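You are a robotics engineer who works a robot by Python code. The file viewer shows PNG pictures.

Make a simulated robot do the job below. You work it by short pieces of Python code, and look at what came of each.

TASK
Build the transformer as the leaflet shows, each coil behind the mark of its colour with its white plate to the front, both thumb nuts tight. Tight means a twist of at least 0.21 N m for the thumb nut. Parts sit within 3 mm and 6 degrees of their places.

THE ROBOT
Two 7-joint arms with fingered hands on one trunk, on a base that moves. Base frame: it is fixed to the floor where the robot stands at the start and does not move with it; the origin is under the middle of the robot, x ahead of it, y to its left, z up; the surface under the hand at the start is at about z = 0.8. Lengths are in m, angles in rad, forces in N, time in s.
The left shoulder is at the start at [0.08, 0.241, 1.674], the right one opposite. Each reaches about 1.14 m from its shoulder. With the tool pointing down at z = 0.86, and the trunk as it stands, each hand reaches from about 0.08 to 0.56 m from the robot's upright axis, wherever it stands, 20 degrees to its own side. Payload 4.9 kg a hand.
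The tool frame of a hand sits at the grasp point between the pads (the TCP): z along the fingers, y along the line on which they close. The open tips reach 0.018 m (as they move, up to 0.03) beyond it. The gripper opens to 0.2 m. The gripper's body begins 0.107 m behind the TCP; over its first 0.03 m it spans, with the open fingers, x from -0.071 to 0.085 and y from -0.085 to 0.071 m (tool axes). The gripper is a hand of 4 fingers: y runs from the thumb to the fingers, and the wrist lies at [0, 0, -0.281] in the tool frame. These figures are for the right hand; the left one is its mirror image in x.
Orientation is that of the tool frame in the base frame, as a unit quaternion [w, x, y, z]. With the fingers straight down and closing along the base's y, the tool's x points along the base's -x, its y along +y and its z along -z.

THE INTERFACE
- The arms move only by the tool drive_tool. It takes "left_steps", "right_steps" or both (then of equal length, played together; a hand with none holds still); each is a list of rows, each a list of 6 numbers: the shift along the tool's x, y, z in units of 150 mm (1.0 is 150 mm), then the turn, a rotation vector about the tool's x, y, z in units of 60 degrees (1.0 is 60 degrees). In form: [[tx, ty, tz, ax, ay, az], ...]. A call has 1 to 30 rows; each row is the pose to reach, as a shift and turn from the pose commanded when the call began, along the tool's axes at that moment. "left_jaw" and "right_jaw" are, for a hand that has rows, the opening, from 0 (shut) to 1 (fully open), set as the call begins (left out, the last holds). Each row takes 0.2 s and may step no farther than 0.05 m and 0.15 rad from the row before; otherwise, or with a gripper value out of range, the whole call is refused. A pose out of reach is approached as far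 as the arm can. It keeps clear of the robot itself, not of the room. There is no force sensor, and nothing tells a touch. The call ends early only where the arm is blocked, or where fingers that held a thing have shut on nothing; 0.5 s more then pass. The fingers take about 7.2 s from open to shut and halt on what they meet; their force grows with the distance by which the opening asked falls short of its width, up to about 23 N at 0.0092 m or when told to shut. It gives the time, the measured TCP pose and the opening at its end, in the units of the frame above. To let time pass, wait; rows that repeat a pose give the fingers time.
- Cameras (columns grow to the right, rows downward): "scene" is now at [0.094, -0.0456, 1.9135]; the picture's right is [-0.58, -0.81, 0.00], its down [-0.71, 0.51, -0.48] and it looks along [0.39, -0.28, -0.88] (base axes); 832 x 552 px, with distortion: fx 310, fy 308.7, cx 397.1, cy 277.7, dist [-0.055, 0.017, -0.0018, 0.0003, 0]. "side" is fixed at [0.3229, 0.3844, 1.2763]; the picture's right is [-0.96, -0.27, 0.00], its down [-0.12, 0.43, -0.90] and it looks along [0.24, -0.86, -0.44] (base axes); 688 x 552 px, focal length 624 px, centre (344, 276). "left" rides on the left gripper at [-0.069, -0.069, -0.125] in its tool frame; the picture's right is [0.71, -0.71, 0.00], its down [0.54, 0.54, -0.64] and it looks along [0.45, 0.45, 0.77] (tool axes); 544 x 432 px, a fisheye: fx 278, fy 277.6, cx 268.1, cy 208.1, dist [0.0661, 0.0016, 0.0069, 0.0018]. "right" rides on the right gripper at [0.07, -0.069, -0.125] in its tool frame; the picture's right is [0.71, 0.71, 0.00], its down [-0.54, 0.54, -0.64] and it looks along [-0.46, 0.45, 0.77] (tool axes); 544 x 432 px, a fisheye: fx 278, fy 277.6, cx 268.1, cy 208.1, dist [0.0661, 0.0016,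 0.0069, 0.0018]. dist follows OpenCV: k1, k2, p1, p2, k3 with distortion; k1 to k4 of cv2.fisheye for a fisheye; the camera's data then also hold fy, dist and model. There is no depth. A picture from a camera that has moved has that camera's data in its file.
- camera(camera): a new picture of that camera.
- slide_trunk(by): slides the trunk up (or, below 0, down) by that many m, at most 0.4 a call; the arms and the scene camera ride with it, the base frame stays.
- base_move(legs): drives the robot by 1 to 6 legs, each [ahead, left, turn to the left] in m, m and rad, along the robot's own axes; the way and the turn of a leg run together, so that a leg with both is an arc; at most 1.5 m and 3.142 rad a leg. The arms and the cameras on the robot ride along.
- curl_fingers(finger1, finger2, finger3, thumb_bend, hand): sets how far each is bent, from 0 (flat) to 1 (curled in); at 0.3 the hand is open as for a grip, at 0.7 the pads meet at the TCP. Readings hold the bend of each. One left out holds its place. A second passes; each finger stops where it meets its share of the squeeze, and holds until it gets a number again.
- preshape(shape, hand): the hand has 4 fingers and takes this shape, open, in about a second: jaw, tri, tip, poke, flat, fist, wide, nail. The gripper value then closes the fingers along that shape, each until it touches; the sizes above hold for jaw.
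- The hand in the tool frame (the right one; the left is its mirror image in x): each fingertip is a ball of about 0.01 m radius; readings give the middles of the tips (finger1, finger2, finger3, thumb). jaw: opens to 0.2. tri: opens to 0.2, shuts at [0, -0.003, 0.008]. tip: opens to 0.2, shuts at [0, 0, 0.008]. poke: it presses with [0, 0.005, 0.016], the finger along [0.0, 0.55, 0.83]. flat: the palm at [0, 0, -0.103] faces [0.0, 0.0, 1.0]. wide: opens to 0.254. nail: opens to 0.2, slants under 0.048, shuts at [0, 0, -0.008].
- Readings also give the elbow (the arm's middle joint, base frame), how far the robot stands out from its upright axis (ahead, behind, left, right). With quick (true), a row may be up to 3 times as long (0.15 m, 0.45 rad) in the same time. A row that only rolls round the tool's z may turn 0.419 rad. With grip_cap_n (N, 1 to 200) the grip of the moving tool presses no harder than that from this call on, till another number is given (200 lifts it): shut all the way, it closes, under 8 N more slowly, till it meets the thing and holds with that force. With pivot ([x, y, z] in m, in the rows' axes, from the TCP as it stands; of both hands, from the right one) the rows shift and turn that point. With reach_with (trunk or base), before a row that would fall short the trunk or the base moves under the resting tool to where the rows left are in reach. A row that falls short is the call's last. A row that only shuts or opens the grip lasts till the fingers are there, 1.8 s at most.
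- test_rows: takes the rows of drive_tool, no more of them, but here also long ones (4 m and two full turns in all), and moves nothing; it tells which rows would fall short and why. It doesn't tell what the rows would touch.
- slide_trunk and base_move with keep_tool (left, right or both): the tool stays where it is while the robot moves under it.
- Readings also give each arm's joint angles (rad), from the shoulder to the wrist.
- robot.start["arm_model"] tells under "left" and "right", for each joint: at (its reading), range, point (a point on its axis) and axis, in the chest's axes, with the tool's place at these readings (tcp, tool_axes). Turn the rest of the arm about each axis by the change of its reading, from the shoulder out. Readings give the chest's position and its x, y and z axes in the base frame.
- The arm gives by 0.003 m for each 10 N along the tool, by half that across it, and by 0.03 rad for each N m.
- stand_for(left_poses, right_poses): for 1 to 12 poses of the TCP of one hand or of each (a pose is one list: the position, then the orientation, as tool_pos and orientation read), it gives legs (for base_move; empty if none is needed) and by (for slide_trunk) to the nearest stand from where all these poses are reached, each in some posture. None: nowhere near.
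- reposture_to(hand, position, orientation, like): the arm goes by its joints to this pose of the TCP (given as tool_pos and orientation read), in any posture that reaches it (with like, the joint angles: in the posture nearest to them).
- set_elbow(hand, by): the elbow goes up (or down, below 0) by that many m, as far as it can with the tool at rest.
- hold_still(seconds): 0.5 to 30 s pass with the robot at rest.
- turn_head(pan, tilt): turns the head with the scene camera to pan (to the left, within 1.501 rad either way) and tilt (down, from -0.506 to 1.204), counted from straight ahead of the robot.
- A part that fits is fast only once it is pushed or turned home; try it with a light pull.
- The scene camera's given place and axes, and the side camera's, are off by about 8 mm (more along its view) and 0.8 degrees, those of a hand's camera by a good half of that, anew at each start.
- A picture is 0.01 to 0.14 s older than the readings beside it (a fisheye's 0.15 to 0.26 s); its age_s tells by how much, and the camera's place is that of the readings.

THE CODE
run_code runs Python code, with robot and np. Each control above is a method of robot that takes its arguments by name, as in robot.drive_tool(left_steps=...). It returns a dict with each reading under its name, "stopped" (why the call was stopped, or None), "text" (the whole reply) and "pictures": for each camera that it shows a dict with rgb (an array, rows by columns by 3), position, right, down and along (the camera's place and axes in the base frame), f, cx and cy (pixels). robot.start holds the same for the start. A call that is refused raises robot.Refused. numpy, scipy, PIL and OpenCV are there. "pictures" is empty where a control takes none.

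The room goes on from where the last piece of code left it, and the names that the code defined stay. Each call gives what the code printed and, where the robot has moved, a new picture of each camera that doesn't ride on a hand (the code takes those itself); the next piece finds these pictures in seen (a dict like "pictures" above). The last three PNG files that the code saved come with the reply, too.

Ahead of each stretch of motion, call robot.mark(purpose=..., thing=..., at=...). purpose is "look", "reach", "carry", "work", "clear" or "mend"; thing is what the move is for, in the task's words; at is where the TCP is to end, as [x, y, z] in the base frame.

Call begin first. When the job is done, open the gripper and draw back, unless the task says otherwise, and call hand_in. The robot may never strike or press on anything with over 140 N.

Request:
begin()

```text
The code runs in /workdir/runs/start0.
clock: 0.0
left_tool_pos: [0.5774, -0.1117, 1.1393]
left_orientation: [-0.001, 0.0, 1.0, 0.001]
left_width: 0.2001
left_shape: jaw
left_bend: [0.3, 0.3, 0.3, 0.3]
left_fingertips: [[-0.1103, -0.0005, 0.0083], [-0.0004, 0.1099, 0.0083], [0.1097, -0.0003, 0.0078], [0.0008, -0.1097, 0.0081]]
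left_joint angles: [-0.463, 0.414, -0.209, 1.614, 0.093, -2.016, 2.264]
left_elbow: [0.27, 0.137, 1.2783]
right_tool_pos: [0.4834, -0.6547, 1.1128]
right_orientation: [-0.001, 0.0, 1.0, 0.0]
right_width: 0.1998
right_shape: jaw
right_bend: [0.3, 0.3, 0.3, 0.3]
right_fingertips: [[0.1093, 0.0004, 0.0079], [0.0006, 0.1086, 0.0085], [-0.1093, 0.0002, 0.0085], [-0.0004, -0.1101, 0.0075]]
right_joint angles: [0.878, 0.319, -0.099, 1.681, 0.035, -1.997, -2.34]
right_elbow: [0.1995, -0.3785, 1.2611]
trunk travel left (down, up): [-0.691, 0.149]
robot x, y, heading: [-0.0019, -0.0001, 0.001]
stands out: [0.698, 0.3, 0.342, 0.775]
chest position: [0.0059, -0.0035, 1.6732]
chest axes: [[1.0, 0.0, -0.0034], [0.0, 1.0, 0.0024], [0.0034, -0.0024, 1.0]]
head pan, tilt: [-0.621, 1.063]
at 0 s; pictures: scene, side
```

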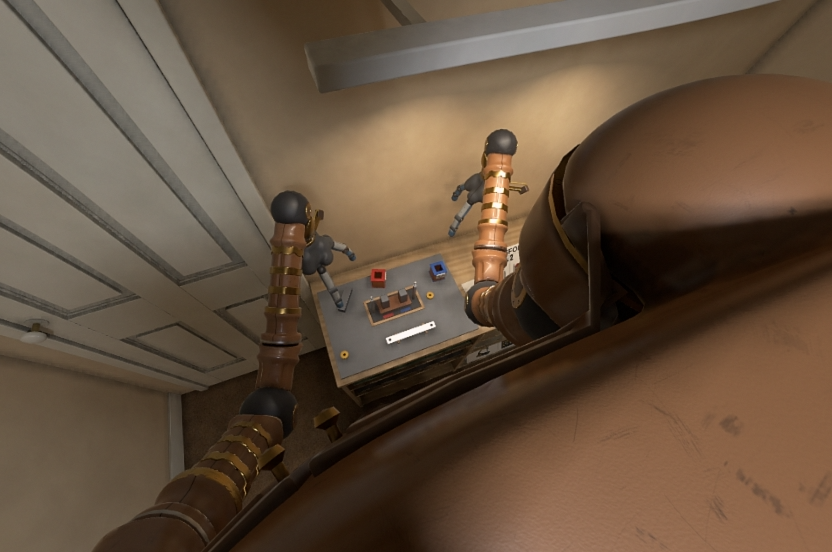

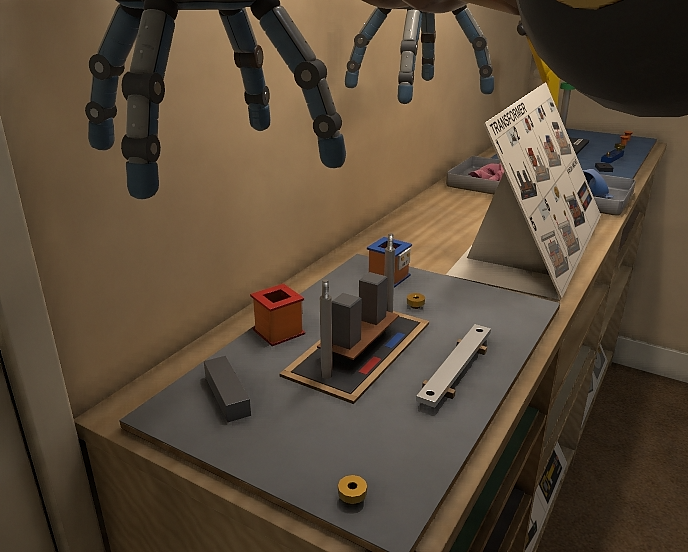

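```python
from PIL import Image
import cv2, json
print(robot.start.keys())
print(robot.start['arm_model'])
def save(p,name,box=None,s=1):
    im=Image.fromarray(p['rgb'])
    if box: im=im.crop(box)
    if s!=1: im=im.resize((int(im.width*s),int(im.height*s)),Image.LANCZOS)
    im.save(name)
P={}
for c in ['scene','side','left','right']:
    r=robot.camera(camera=c)
    P[c]=r['pictures'][c]
    print(c,{k:v for k,v in P[c].items() if k!='rgb'})
save(P['left'],'l.png',s=2);save(P['right'],'r.png',s=2)
save(P['side'],'s.png',(440,70,640,310),5)
```

```text
dict_keys(['stopped', 'text', 'clock', 'left_tool_pos', 'left_orientation', 'left_width', 'left_shape', 'left_bend', 'left_fingertips', 'left_joint angles', 'left_elbow', 'right_tool_pos', 'right_orientation', 'right_width', 'right_shape', 'right_bend', 'right_fingertips', 'right_joint angles', 'right_elbow', 'trunk travel left (down, up)', 'robot x, y, heading', 'stands out', 'chest position', 'chest axes', 'head pan, tilt', 'pictures', 'arm_model'])
{'left': {'at': [-0.46181, 0.41329, -0.20926, 1.61443, 0.09215, -2.01516, 2.26456], 'range': [[-1.8675, 1.8675], [-1.15192, 2.16421], [-2.56563, 2.56563], [0.03491, 2.56563], [-2.86234, 2.86234], [-2.00713, 2.00713], [-3.00197, 3.00197]], 'point': [[0.0739, 0.2452, 0.1101], [0.0743, 0.2449, -0.0002], [0.1229, 0.2206, -0.1228], [0.2658, 0.1397, -0.3926], [0.3734, 0.0551, -0.372], [0.5676, -0.1065, -0.2496], [0.568, -0.1067, -0.3196]], 'axis': [[-0.0034, 0.0024, 1.0], [-0.4455, -0.8953, 0.0006], [-0.3627, 0.1811, 0.9141], [-0.6058, -0.7912, -0.0836], [-0.6917, 0.5757, -0.4361], [-0.6394, -0.7689, -0.0009], [-0.0059, 0.0038, 1.0]], 'slides': [False, False, False, False, False, False, False], 'tcp': [0.5692, -0.1075, -0.5303], 'tool_axes': [[-1.0, 0.0, -0.0059], [0.0, 1.0, -0.0038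], [0.0059, -0.0038, -1.0]]}, 'right': {'at': [0.87842, 0.32009, -0.09948, 1.6804, 0.03508, -1.99613, -2.33996], 'range': [[-1.8675, 1.8675], [-1.15192, 2.16421], [-2.56563, 2.56563], [0.03491, 2.56563], [-2.86234, 2.86234], [-2.00713, 2.00713], [-3.00197, 3.00197]], 'point': [[0.0739, -0.2367, 0.1113], [0.0743, -0.237, 0.001], [0.1016, -0.2698, -0.1262], [0.1936, -0.3738, -0.4098], [0.2912, -0.4703, -0.3921], [0.4742, -0.6478, -0.2745], [0.4746, -0.648, -0.3445]], 'axis': [[0.0034, -0.0024, -1.0], [-0.7698, -0.6383, -0.0011], [0.2041, -0.2445, -0.9479], [-0.7059, -0.7077, 0.0305], [0.6519, -0.6321, 0.4189], [-0.6957, -0.7183, -0.0013], [0.0058, -0.0038, -1.0]], 'slides': [False, False, False, False, False, False, False], 'tcp': [0.4758, -0.6488, -0.5552], 'tool_axes': [[-1.0, 0.0002, -0.0058], [0.0002, 1.0, -0.0038], [0.0058, -0.0038, -1.0]]}}
scene {'position': array([ 0.094 , -0.0456,  1.9135]), 'right': array([-5.815e-01, -8.135e-01,  1.000e-04]), 'down': array([-0.7128,  0.5094, -0.4822]), 'along': array([ 0.3922, -0.2804, -0.8761]), 'f': 310.0, 'cx': 397.1, 'cy': 277.7, 'fy': 308.7, 'dist': array([-0.055 ,  0.017 , -0.0018,  0.0003,  0.    ]), 'model': 'radial', 'age_s': 0.069}
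side {'position': array([0.3229, 0.3844, 1.2763]), 'right': array([-0.9626, -0.2708,  0.    ]), 'down': array([-0.1198,  0.4258, -0.8968]), 'along': array([ 0.2429, -0.8633, -0.4423]), 'f': 623.6, 'cx': 344.0, 'cy': 276.0, 'age_s': 0.093}
left {'position': array([ 0.6457, -0.1817,  1.2637]), 'right': array([-0.7074, -0.7068,  0.0017]), 'down': array([-0.5405,  0.5427,  0.6429]), 'along': array([-0.4553,  0.4539, -0.766 ]), 'f': 278.0, 'cx': 268.1, 'cy': 208.1, 'fy': 277.6, 'dist': array([0.0661, 0.0016, 0.0069, 0.0018]), 'model': 'fisheye', 'age_s': 0.23}
right {'position': array([ 0.4144, -0.7236,  1.2374]), 'right': array([-0.7065,  0.7077,  0.0013]), 'down': array([0.5431, 0.541 , 0.6422]), 'along': array([ 0.4538,  0.4544, -0.7666]), 'f': 278.0, 'cx': 268.1, 'cy': 208.1, 'fy': 277.6, 'dist': array([0.0661, 0.0016, 0.0069, 0.0018]), 'model': 'fisheye', 'age_s': 0.203}
at 0 s; pictures: l.png, r.png, s.png
```

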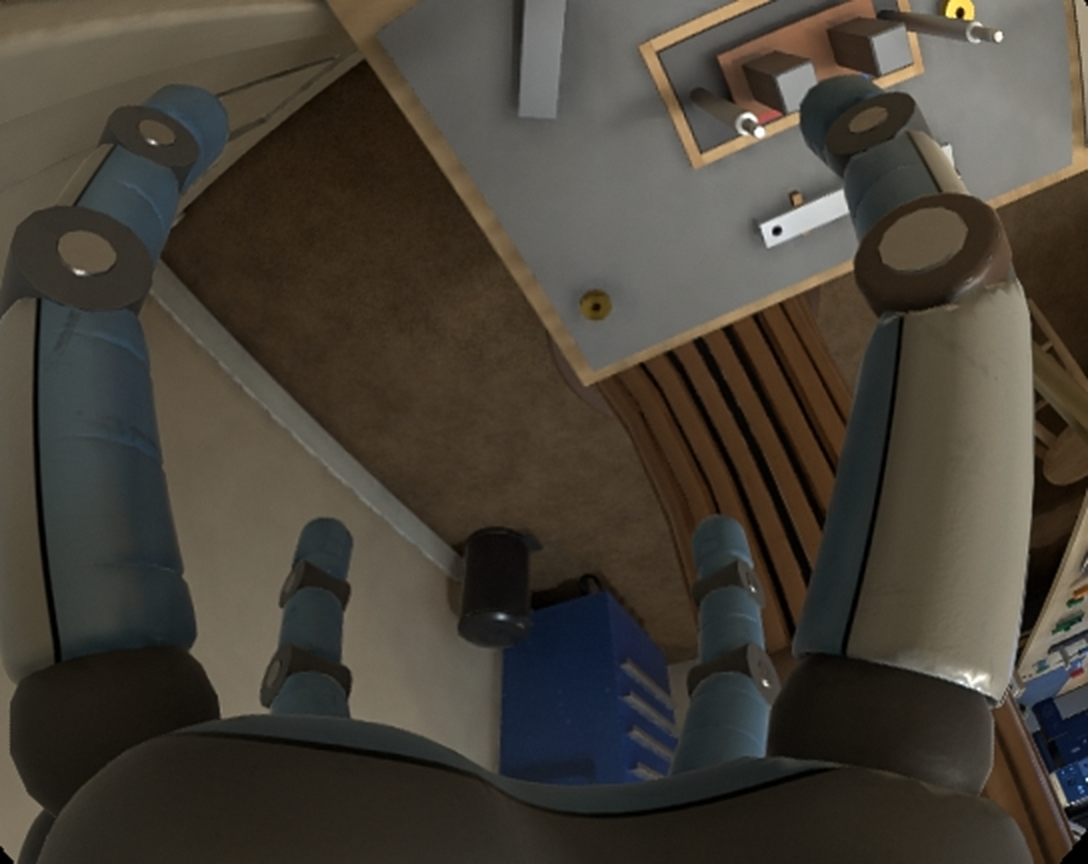

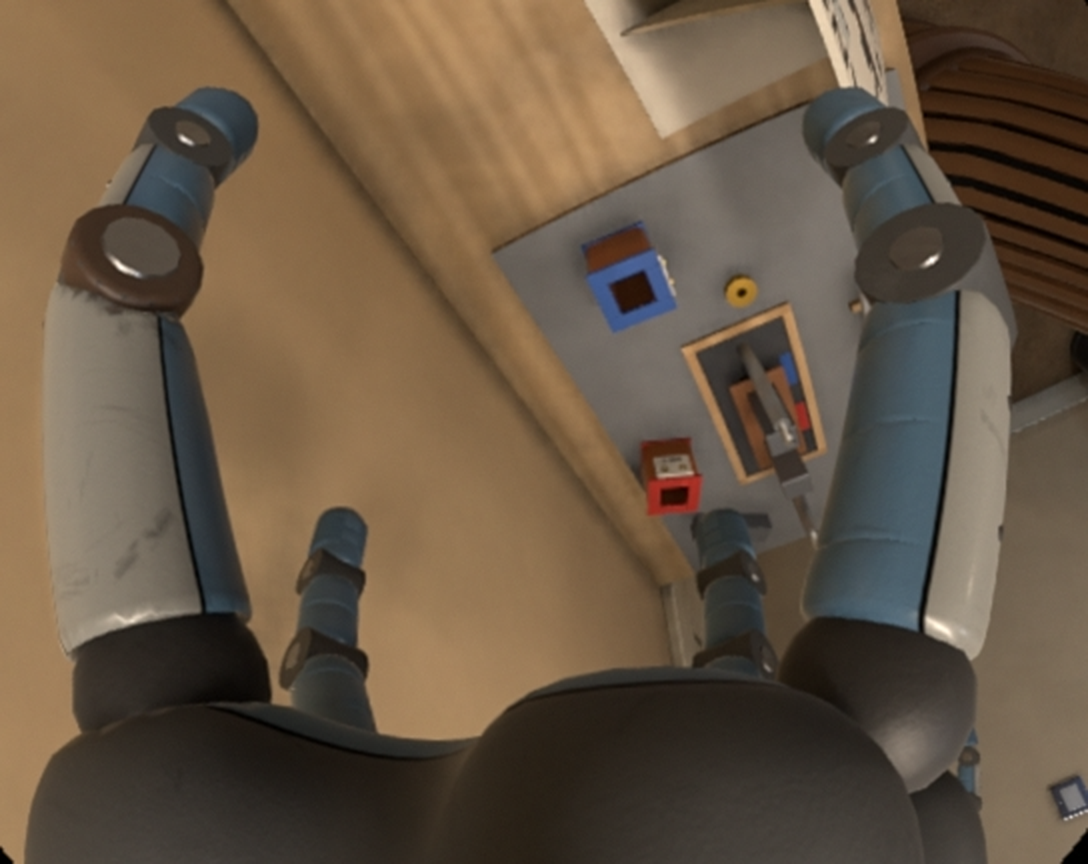

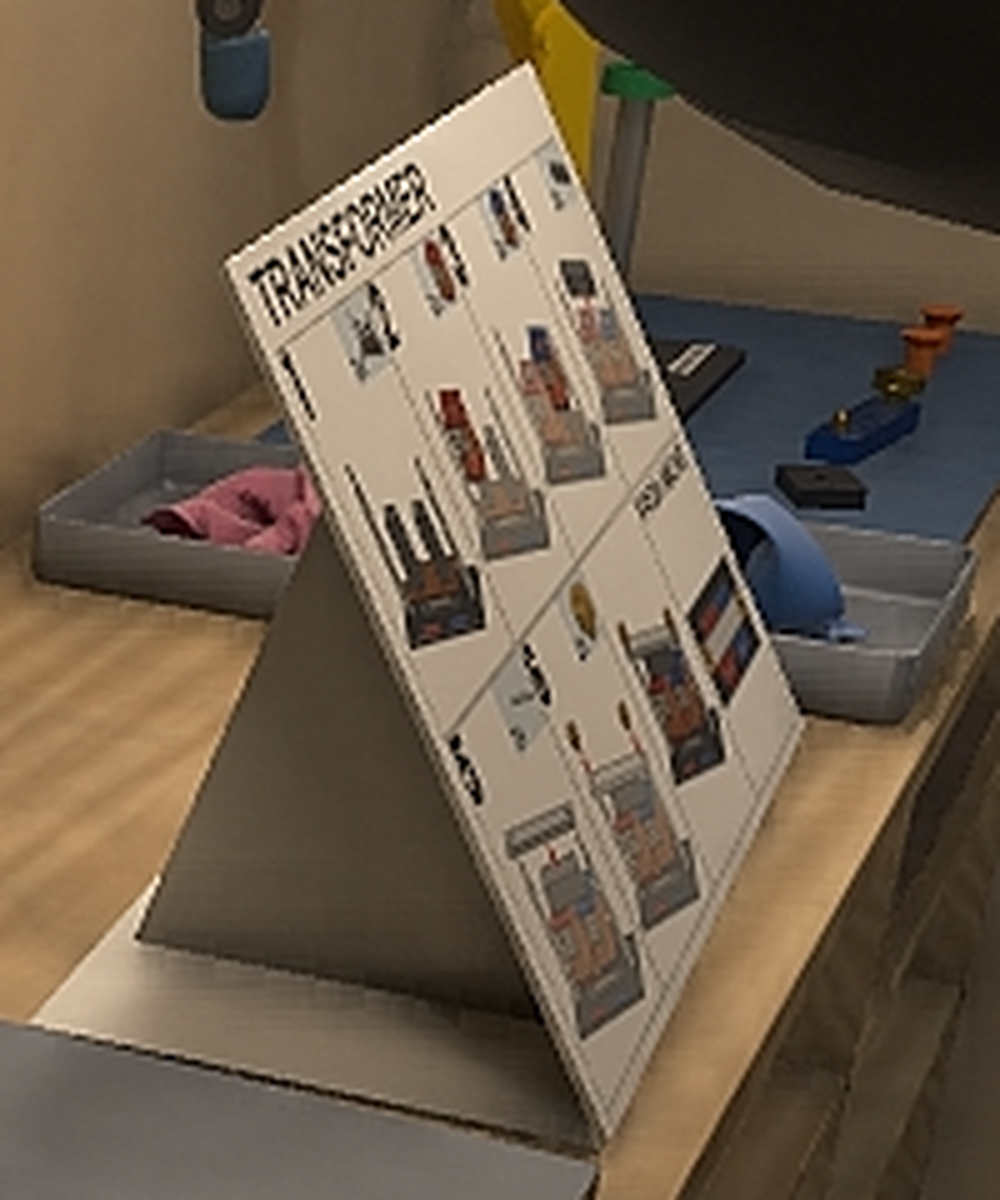

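```python
save(P['scene'],'a.png',(300,220,560,410),5)
save(P['side'],'b.png',(180,210,520,520),3.6)
src=np.float32([[440+225/5,70+262/5],[440+528/5,70+62/5],[440+806/5,70+722/5],[440+605/5,70+1150/5]])
dst=np.float32([[0,0],[1200,0],[1200,900],[0,900]])
H=cv2.getPerspectiveTransform(src,dst)
ims=[robot.camera(camera='side')['pictures']['side']['rgb'].astype(float) for i in range(4)]
av=np.mean(ims,0).astype(np.uint8)
Image.fromarray(cv2.warpPerspective(av,H,(1200,900),flags=cv2.INTER_CUBIC)).save('c.png')
```

```text
at 0 s; pictures: a.png, b.png, c.png
```

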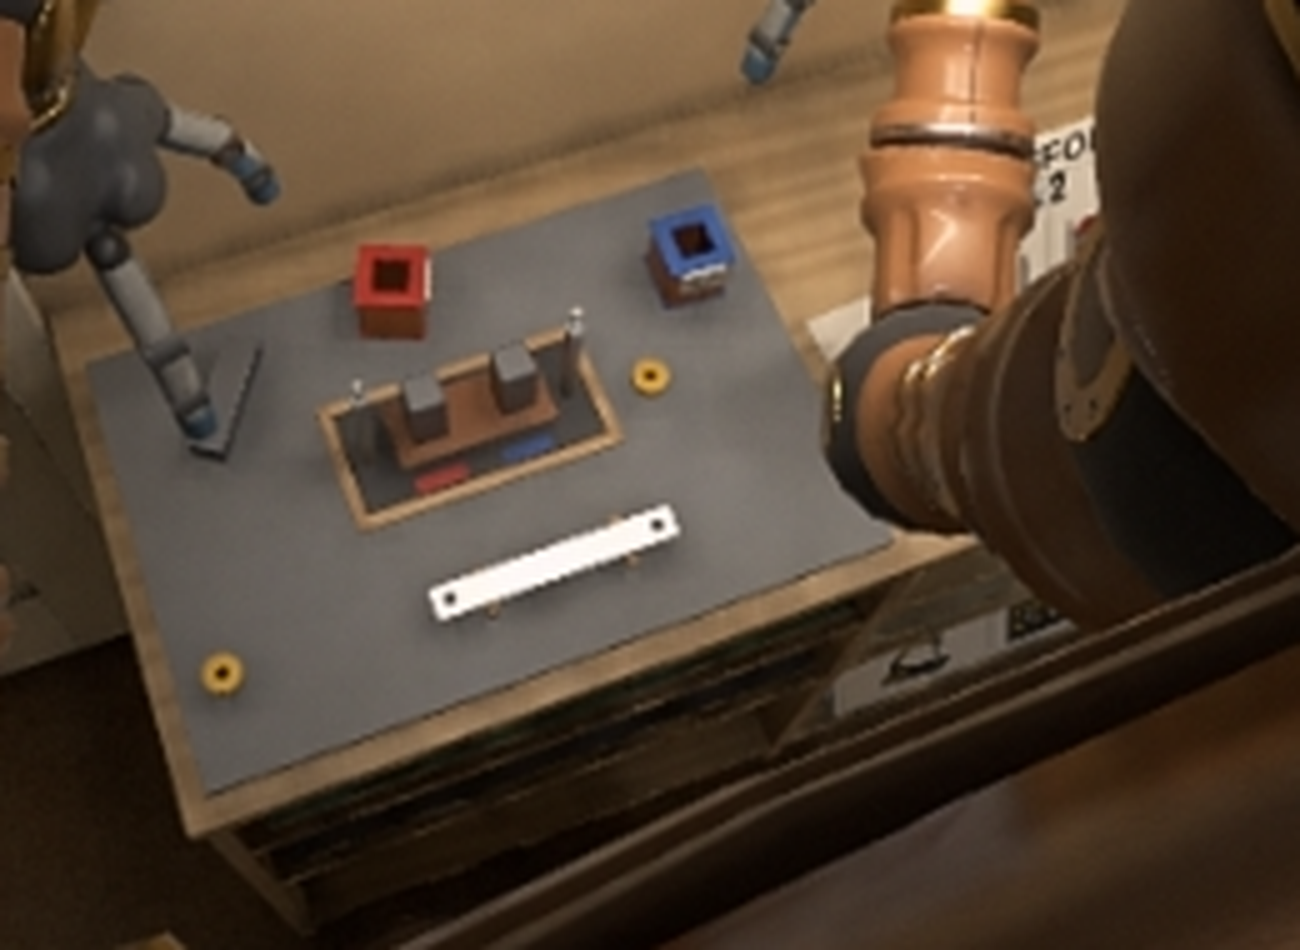

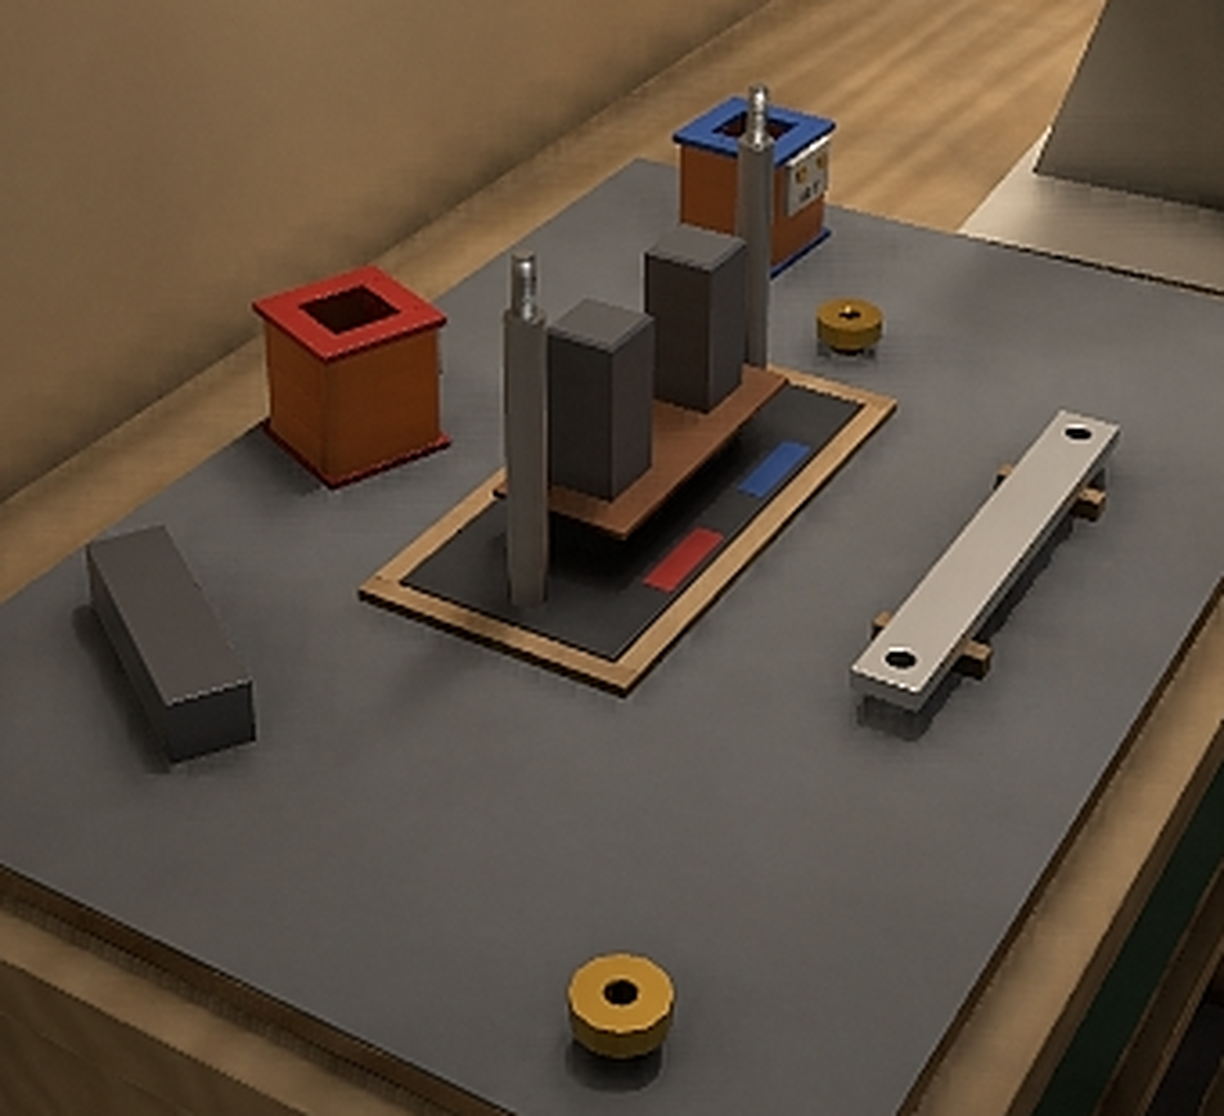

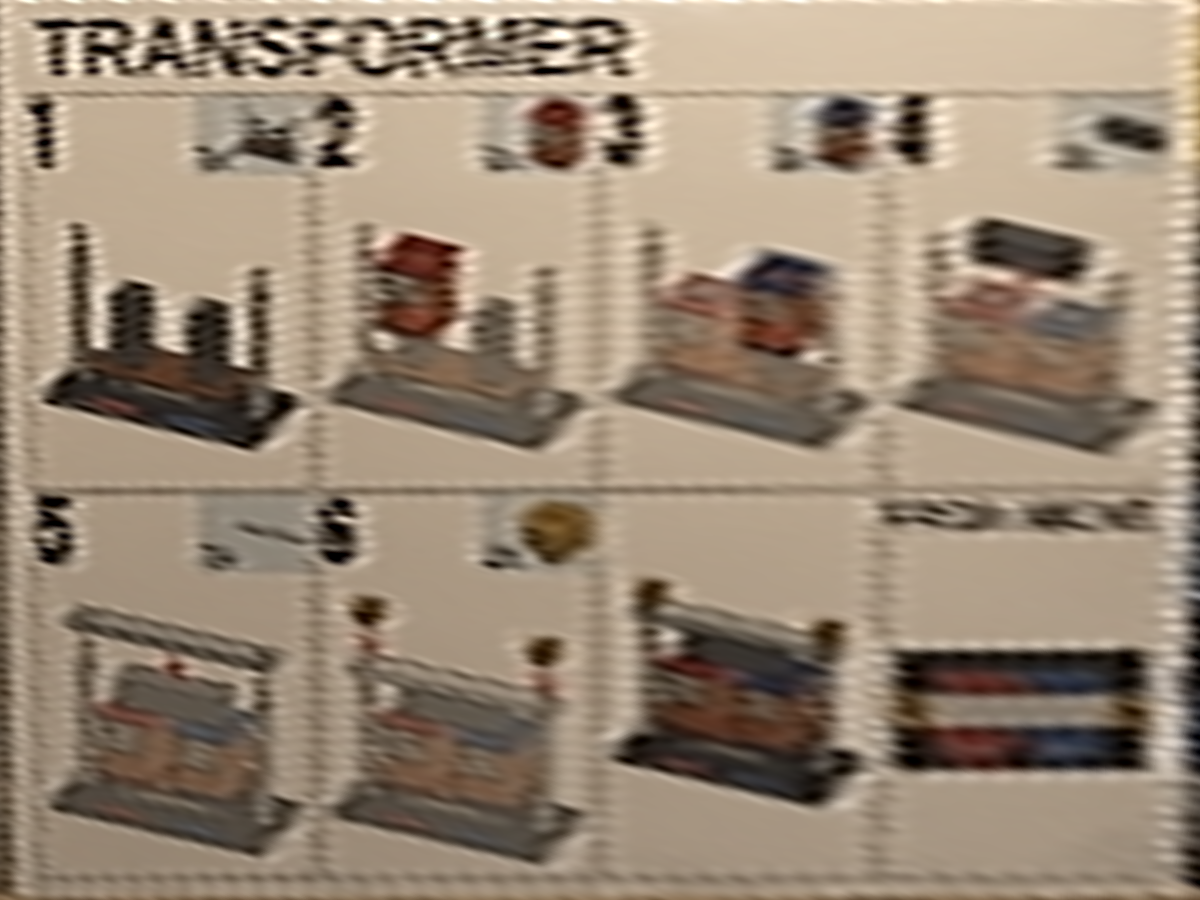

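```python
from scipy.spatial.transform import Rotation as Ro
from scipy.optimize import least_squares
from PIL import ImageDraw
np.set_printoptions(precision=4,suppress=True,linewidth=150)
def camR(p):
    R=np.array([p['right'],p['down'],p['along']],float).T
    u,s,vt=np.linalg.svd(R); return u@vt
def Kof(p): return np.array([[p['f'],0,p['cx']],[0,p.get('fy',p['f']),p['cy']],[0,0,1.]])
def proj(p,X):
    X=np.atleast_2d(np.array(X,float)); c=(X-p['position'])@camR(p)
    x=c[:,0]/c[:,2]; y=c[:,1]/c[:,2]
    m=p.get('model')
    if m=='fisheye':
        k=p['dist']; r=np.hypot(c[:,0],c[:,1]); th=np.arctan2(r,c[:,2])
        td=th*(1+k[0]*th**2+k[1]*th**4+k[2]*th**6+k[3]*th**8)
        x=c[:,0]/np.maximum(r,1e-12)*td; y=c[:,1]/np.maximum(r,1e-12)*td
    elif m=='radial':
        k1,k2,p1,p2,k3=p['dist']; r2=x*x+y*y; q=1+k1*r2+k2*r2**2+k3*r2**3
        x,y=x*q+2*p1*x*y+p2*(r2+2*x*x), y*q+p1*(r2+2*y*y)+2*p2*x*y
    return np.c_[p['f']*x+p['cx'],p.get('fy',p['f'])*y+p['cy']]
def ray(p,uv):
    uv=np.array(uv,float).reshape(-1,1,2); m=p.get('model')
    if m=='fisheye': n=cv2.fisheye.undistortPoints(uv,Kof(p),np.array(p['dist'],float))
    elif m=='radial': n=cv2.undistortPoints(uv,Kof(p),np.array(p['dist'],float))
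    else: n=cv2.undistortPoints(uv,Kof(p),None)
    n=n.reshape(-1,2); d=np.c_[n,np.ones(len(n))]@camR(p).T
    return d/np.linalg.norm(d,axis=1,keepdims=True)
def onz(p,uv,z):
    d=ray(p,uv); o=np.array(p['position']); return o+d*((z-o[2])/d[:,2])[:,None]
def tri(obs):
    A=np.zeros((3,3));b=np.zeros(3)
    for p,uv in obs:
        d=ray(p,uv)[0]; M=np.eye(3)-np.outer(d,d); A+=M; b+=M@p['position']
    X=np.linalg.solve(A,b)
    return X,[np.round(proj(p,X)[0]-uv,1) for p,uv in obs]
def shot(c,n=4):
    ps=[robot.camera(camera=c)['pictures'][c] for i in range(n)]
    p=dict(ps[-1]); p['rgb']=np.clip(np.mean([q['rgb'].astype(float) for q in ps],0)+.5,0,255).astype(np.uint8); return p
def zoom(p,name,box,s,grid=10,lines=None,pts=None,gain=1.0):
    x0,y0,x1,y1=box
    a=np.clip(p['rgb'].astype(float)*gain,0,255).astype(np.uint8)
    im=Image.fromarray(a).crop(box).resize((int((x1-x0)*s),int((y1-y0)*s)),Image.BICUBIC)
    d=ImageDraw.Draw(im)
    T=lambda u,v:((u+.5-x0)*s,(v+.5-y0)*s)
    if grid:
        for u in range((x0//grid+1)*grid,x1,grid):
            X=T(u,0)[0]; d.line([X,0,X,8],fill='yellow'); d.text((X+2,8),str(u),fill='yellow')
            for v in range((y0//grid+1)*grid,y1,grid):
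                Y=T(0,v)[1]; d.line([X-1,Y,X+1,Y],fill='yellow');d.line([X,Y-1,X,Y+1],fill='yellow')
        for v in range((y0//grid+1)*grid,y1,grid):
            Y=T(0,v)[1]; d.line([0,Y,8,Y],fill='yellow'); d.text((10,Y-5),str(v),fill='yellow')
    for L in (lines or []):
        L=np.array(L,float); Q=np.concatenate([np.linspace(L[i],L[i+1],6) for i in range(len(L)-1)])
        d.line([T(*q) for q in proj(p,Q)],fill=(0,255,0))
    for X in (pts if pts is not None else []):
        u,v=T(*proj(p,X)[0]); d.line([u-5,v,u+5,v],fill='cyan'); d.line([u,v-5,u,v+5],fill='cyan')
    im.save(name)
P={c:shot(c,8) for c in ['scene','side','left','right']}
zoom(P['side'],'a.png',(240,225,440,410),6,gain=1.3)
zoom(P['left'],'b.png',(240,0,520,200),4.5,gain=1.2)
zoom(P['right'],'c.png',(280,100,440,290),6,gain=1.2)
```

```text
at 0 s; pictures: a.png, b.png, c.png
```

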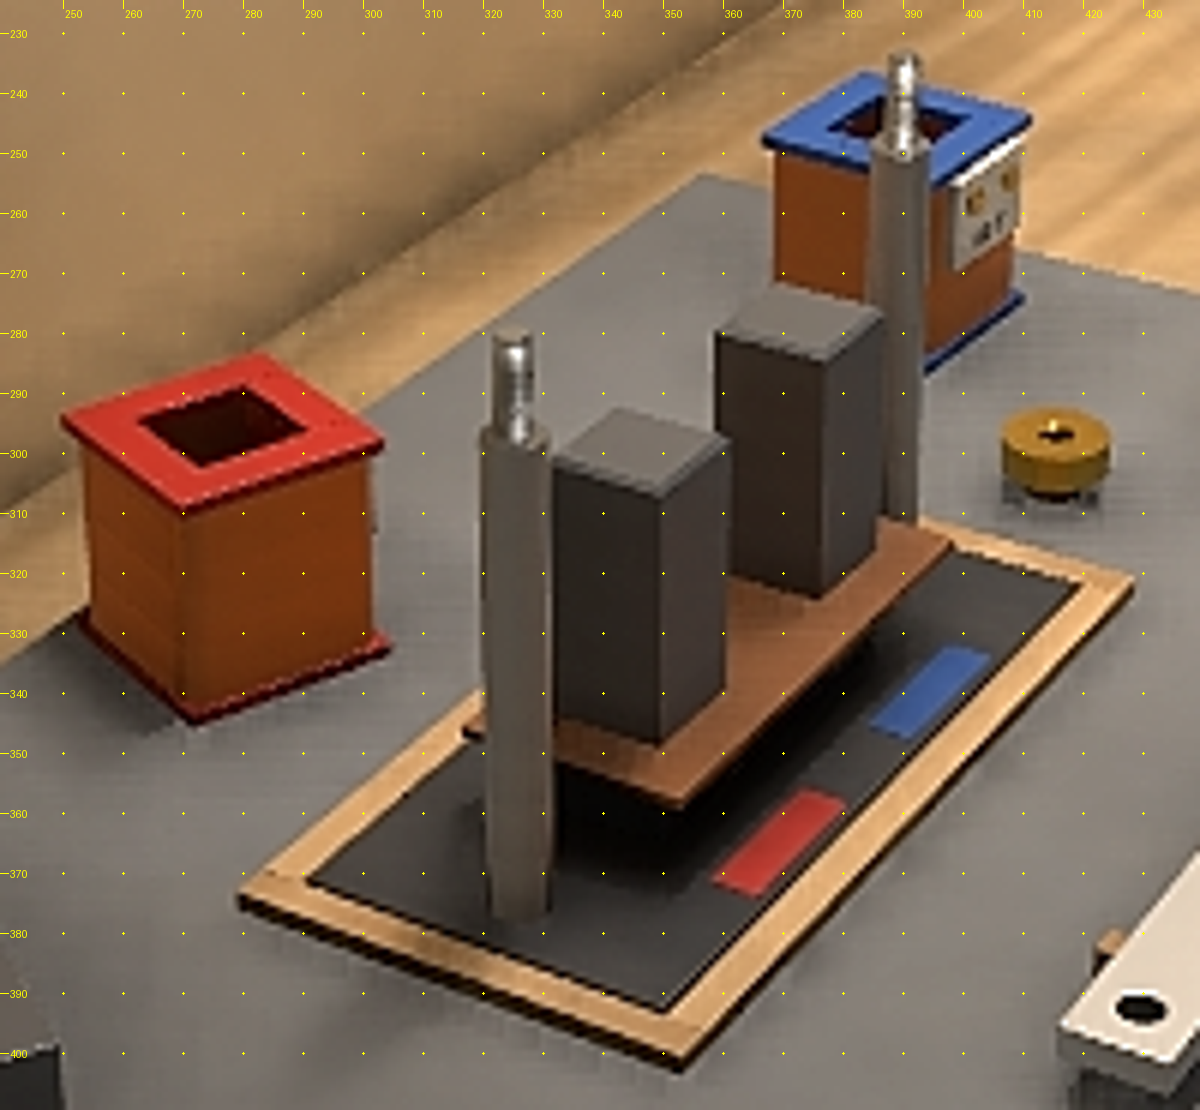

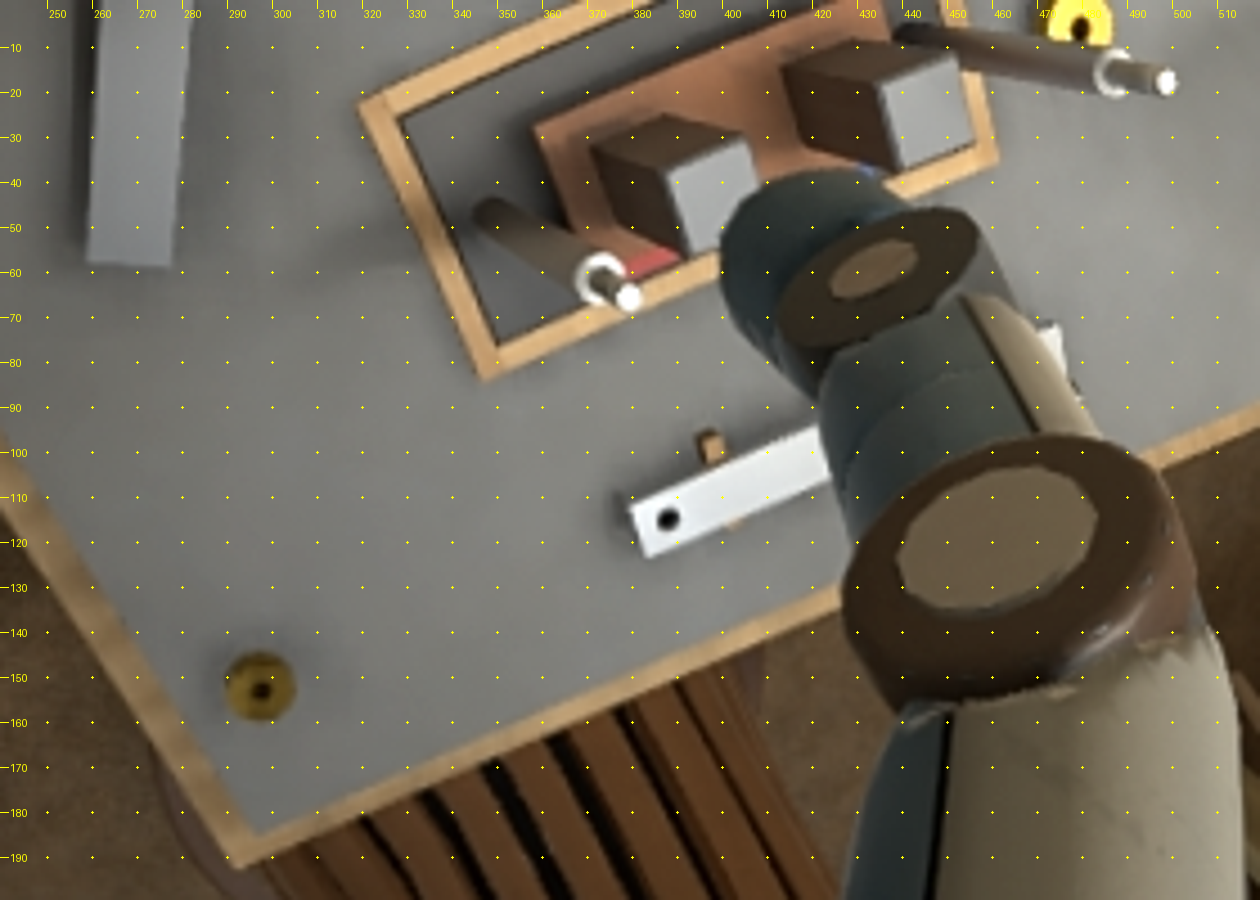

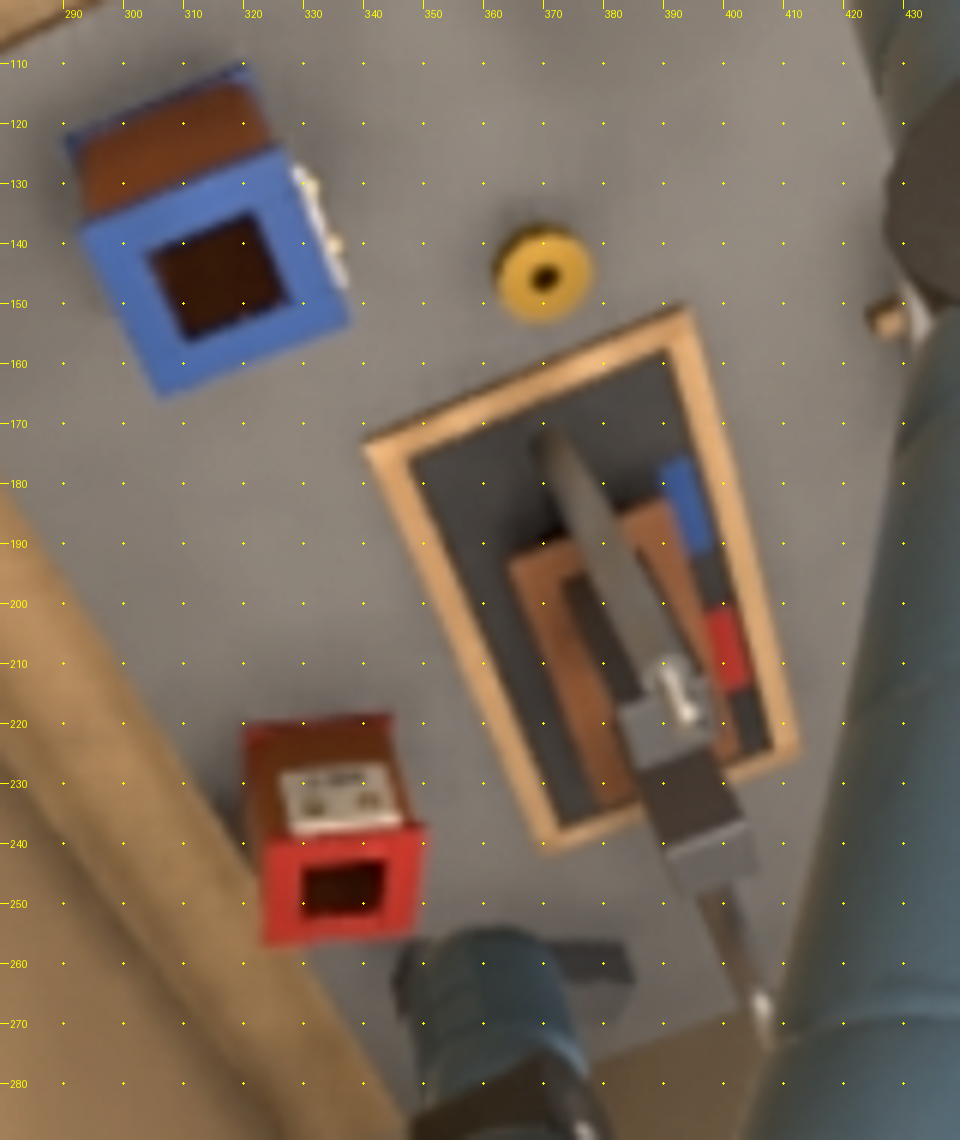

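```python
zoom(P['scene'],'a.png',(310,245,490,390),7,gain=1.2)
zoom(P['side'],'b.png',(320,300,520,520),5,gain=1.3)
zoom(P['side'],'c.png',(100,330,280,450),6,gain=1.6)
```

```text
at 0 s; pictures: a.png, b.png, c.png
```

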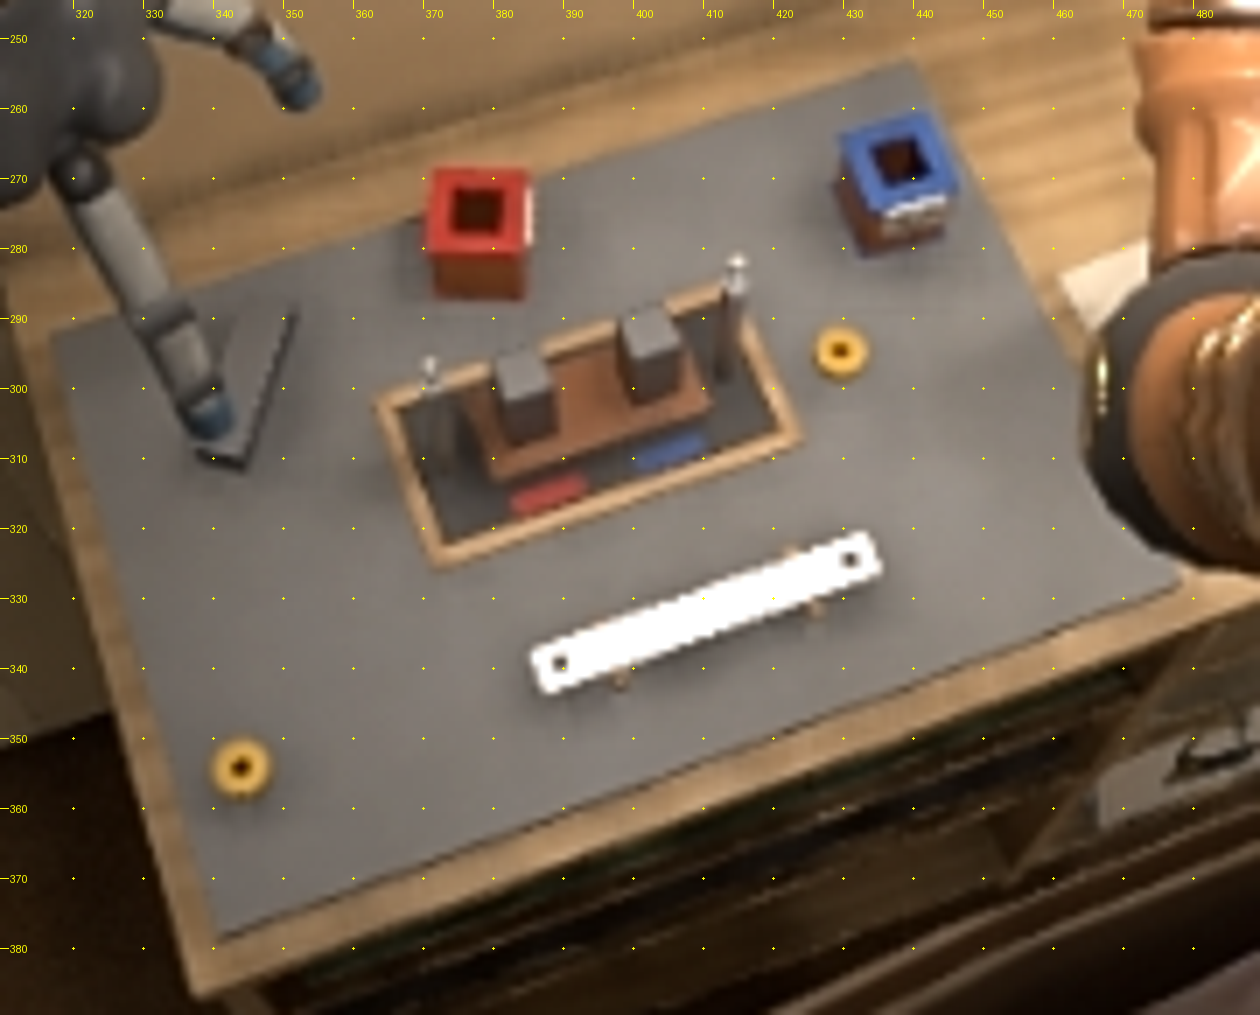

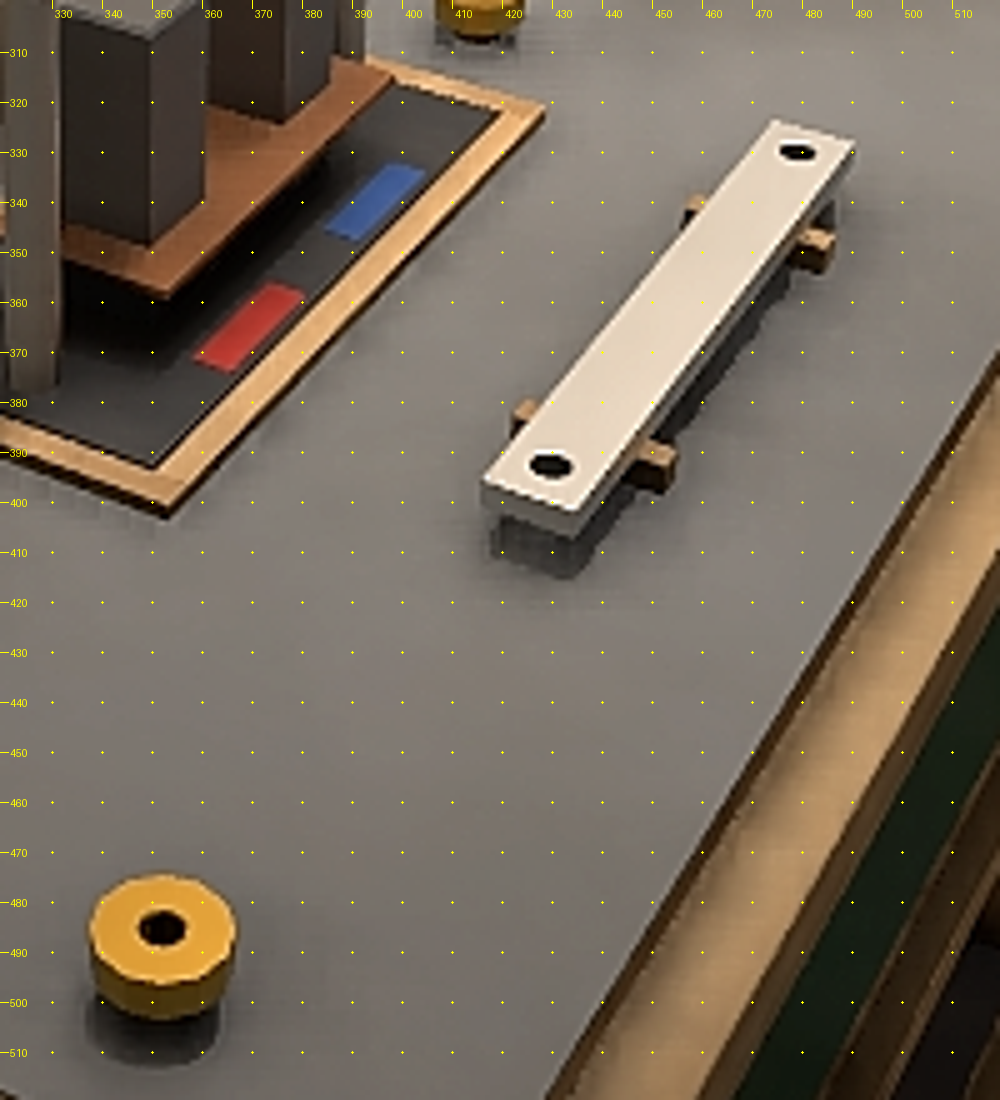

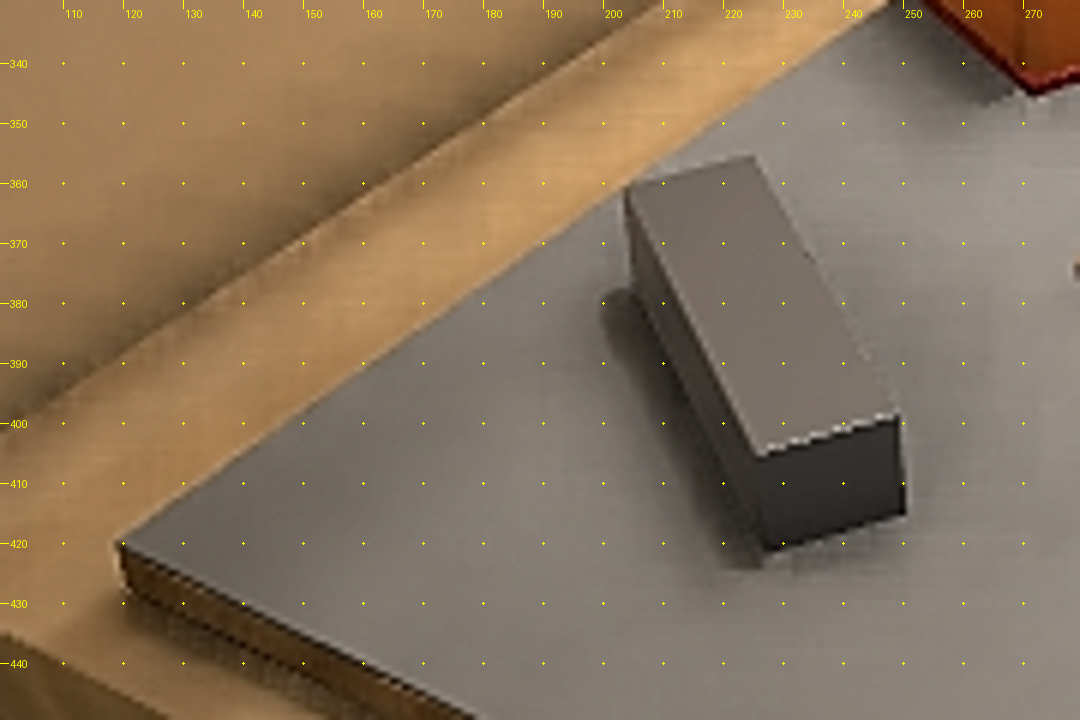

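```python
S=robot.camera(camera='side')
print([k for k in S.keys()])
def Rq(q): return Ro.from_quat([q[1],q[2],q[3],q[0]]).as_matrix()
def pose(r,h): return np.array(r[h+'_tool_pos'],float),Rq(r[h+'_orientation'])
def tips(r,h):
    t,R=pose(r,h); return np.array(r[h+'_fingertips'])@R.T+t
st=robot.start
print(st['left_tool_pos'],st['left_orientation'],S.get('left_tool_pos'),S.get('left_orientation'),S.get('left_fingertips'))
T=np.r_[tips(st,'left'),tips(st,'right')]
print(proj(P['side'],T))
zoom(P['side'],'a.png',(70,80,290,210),6,pts=T,gain=1.6)
zoom(P['side'],'b.png',(300,50,510,180),6,pts=T,gain=1.6)
zoom(P['left'],'c.png',(0,0,544,432),2.5,grid=50,pts=T[:4],gain=1.3)
```

```text
['stopped', 'text', 'taken', 'pictures']
[0.5774, -0.1117, 1.1393] [-0.001, 0.0, 1.0, 0.001] None None None
[[111.7268 142.3841]
 [152.9536 187.9788]
 [338.1627 158.9537]
 [266.983  124.1507]
 [490.917   89.2855]
 [410.6194  98.6764]
 [357.0059  83.7286]
 [432.0937  75.8557]]
at 0 s; pictures: a.png, b.png, c.png
```

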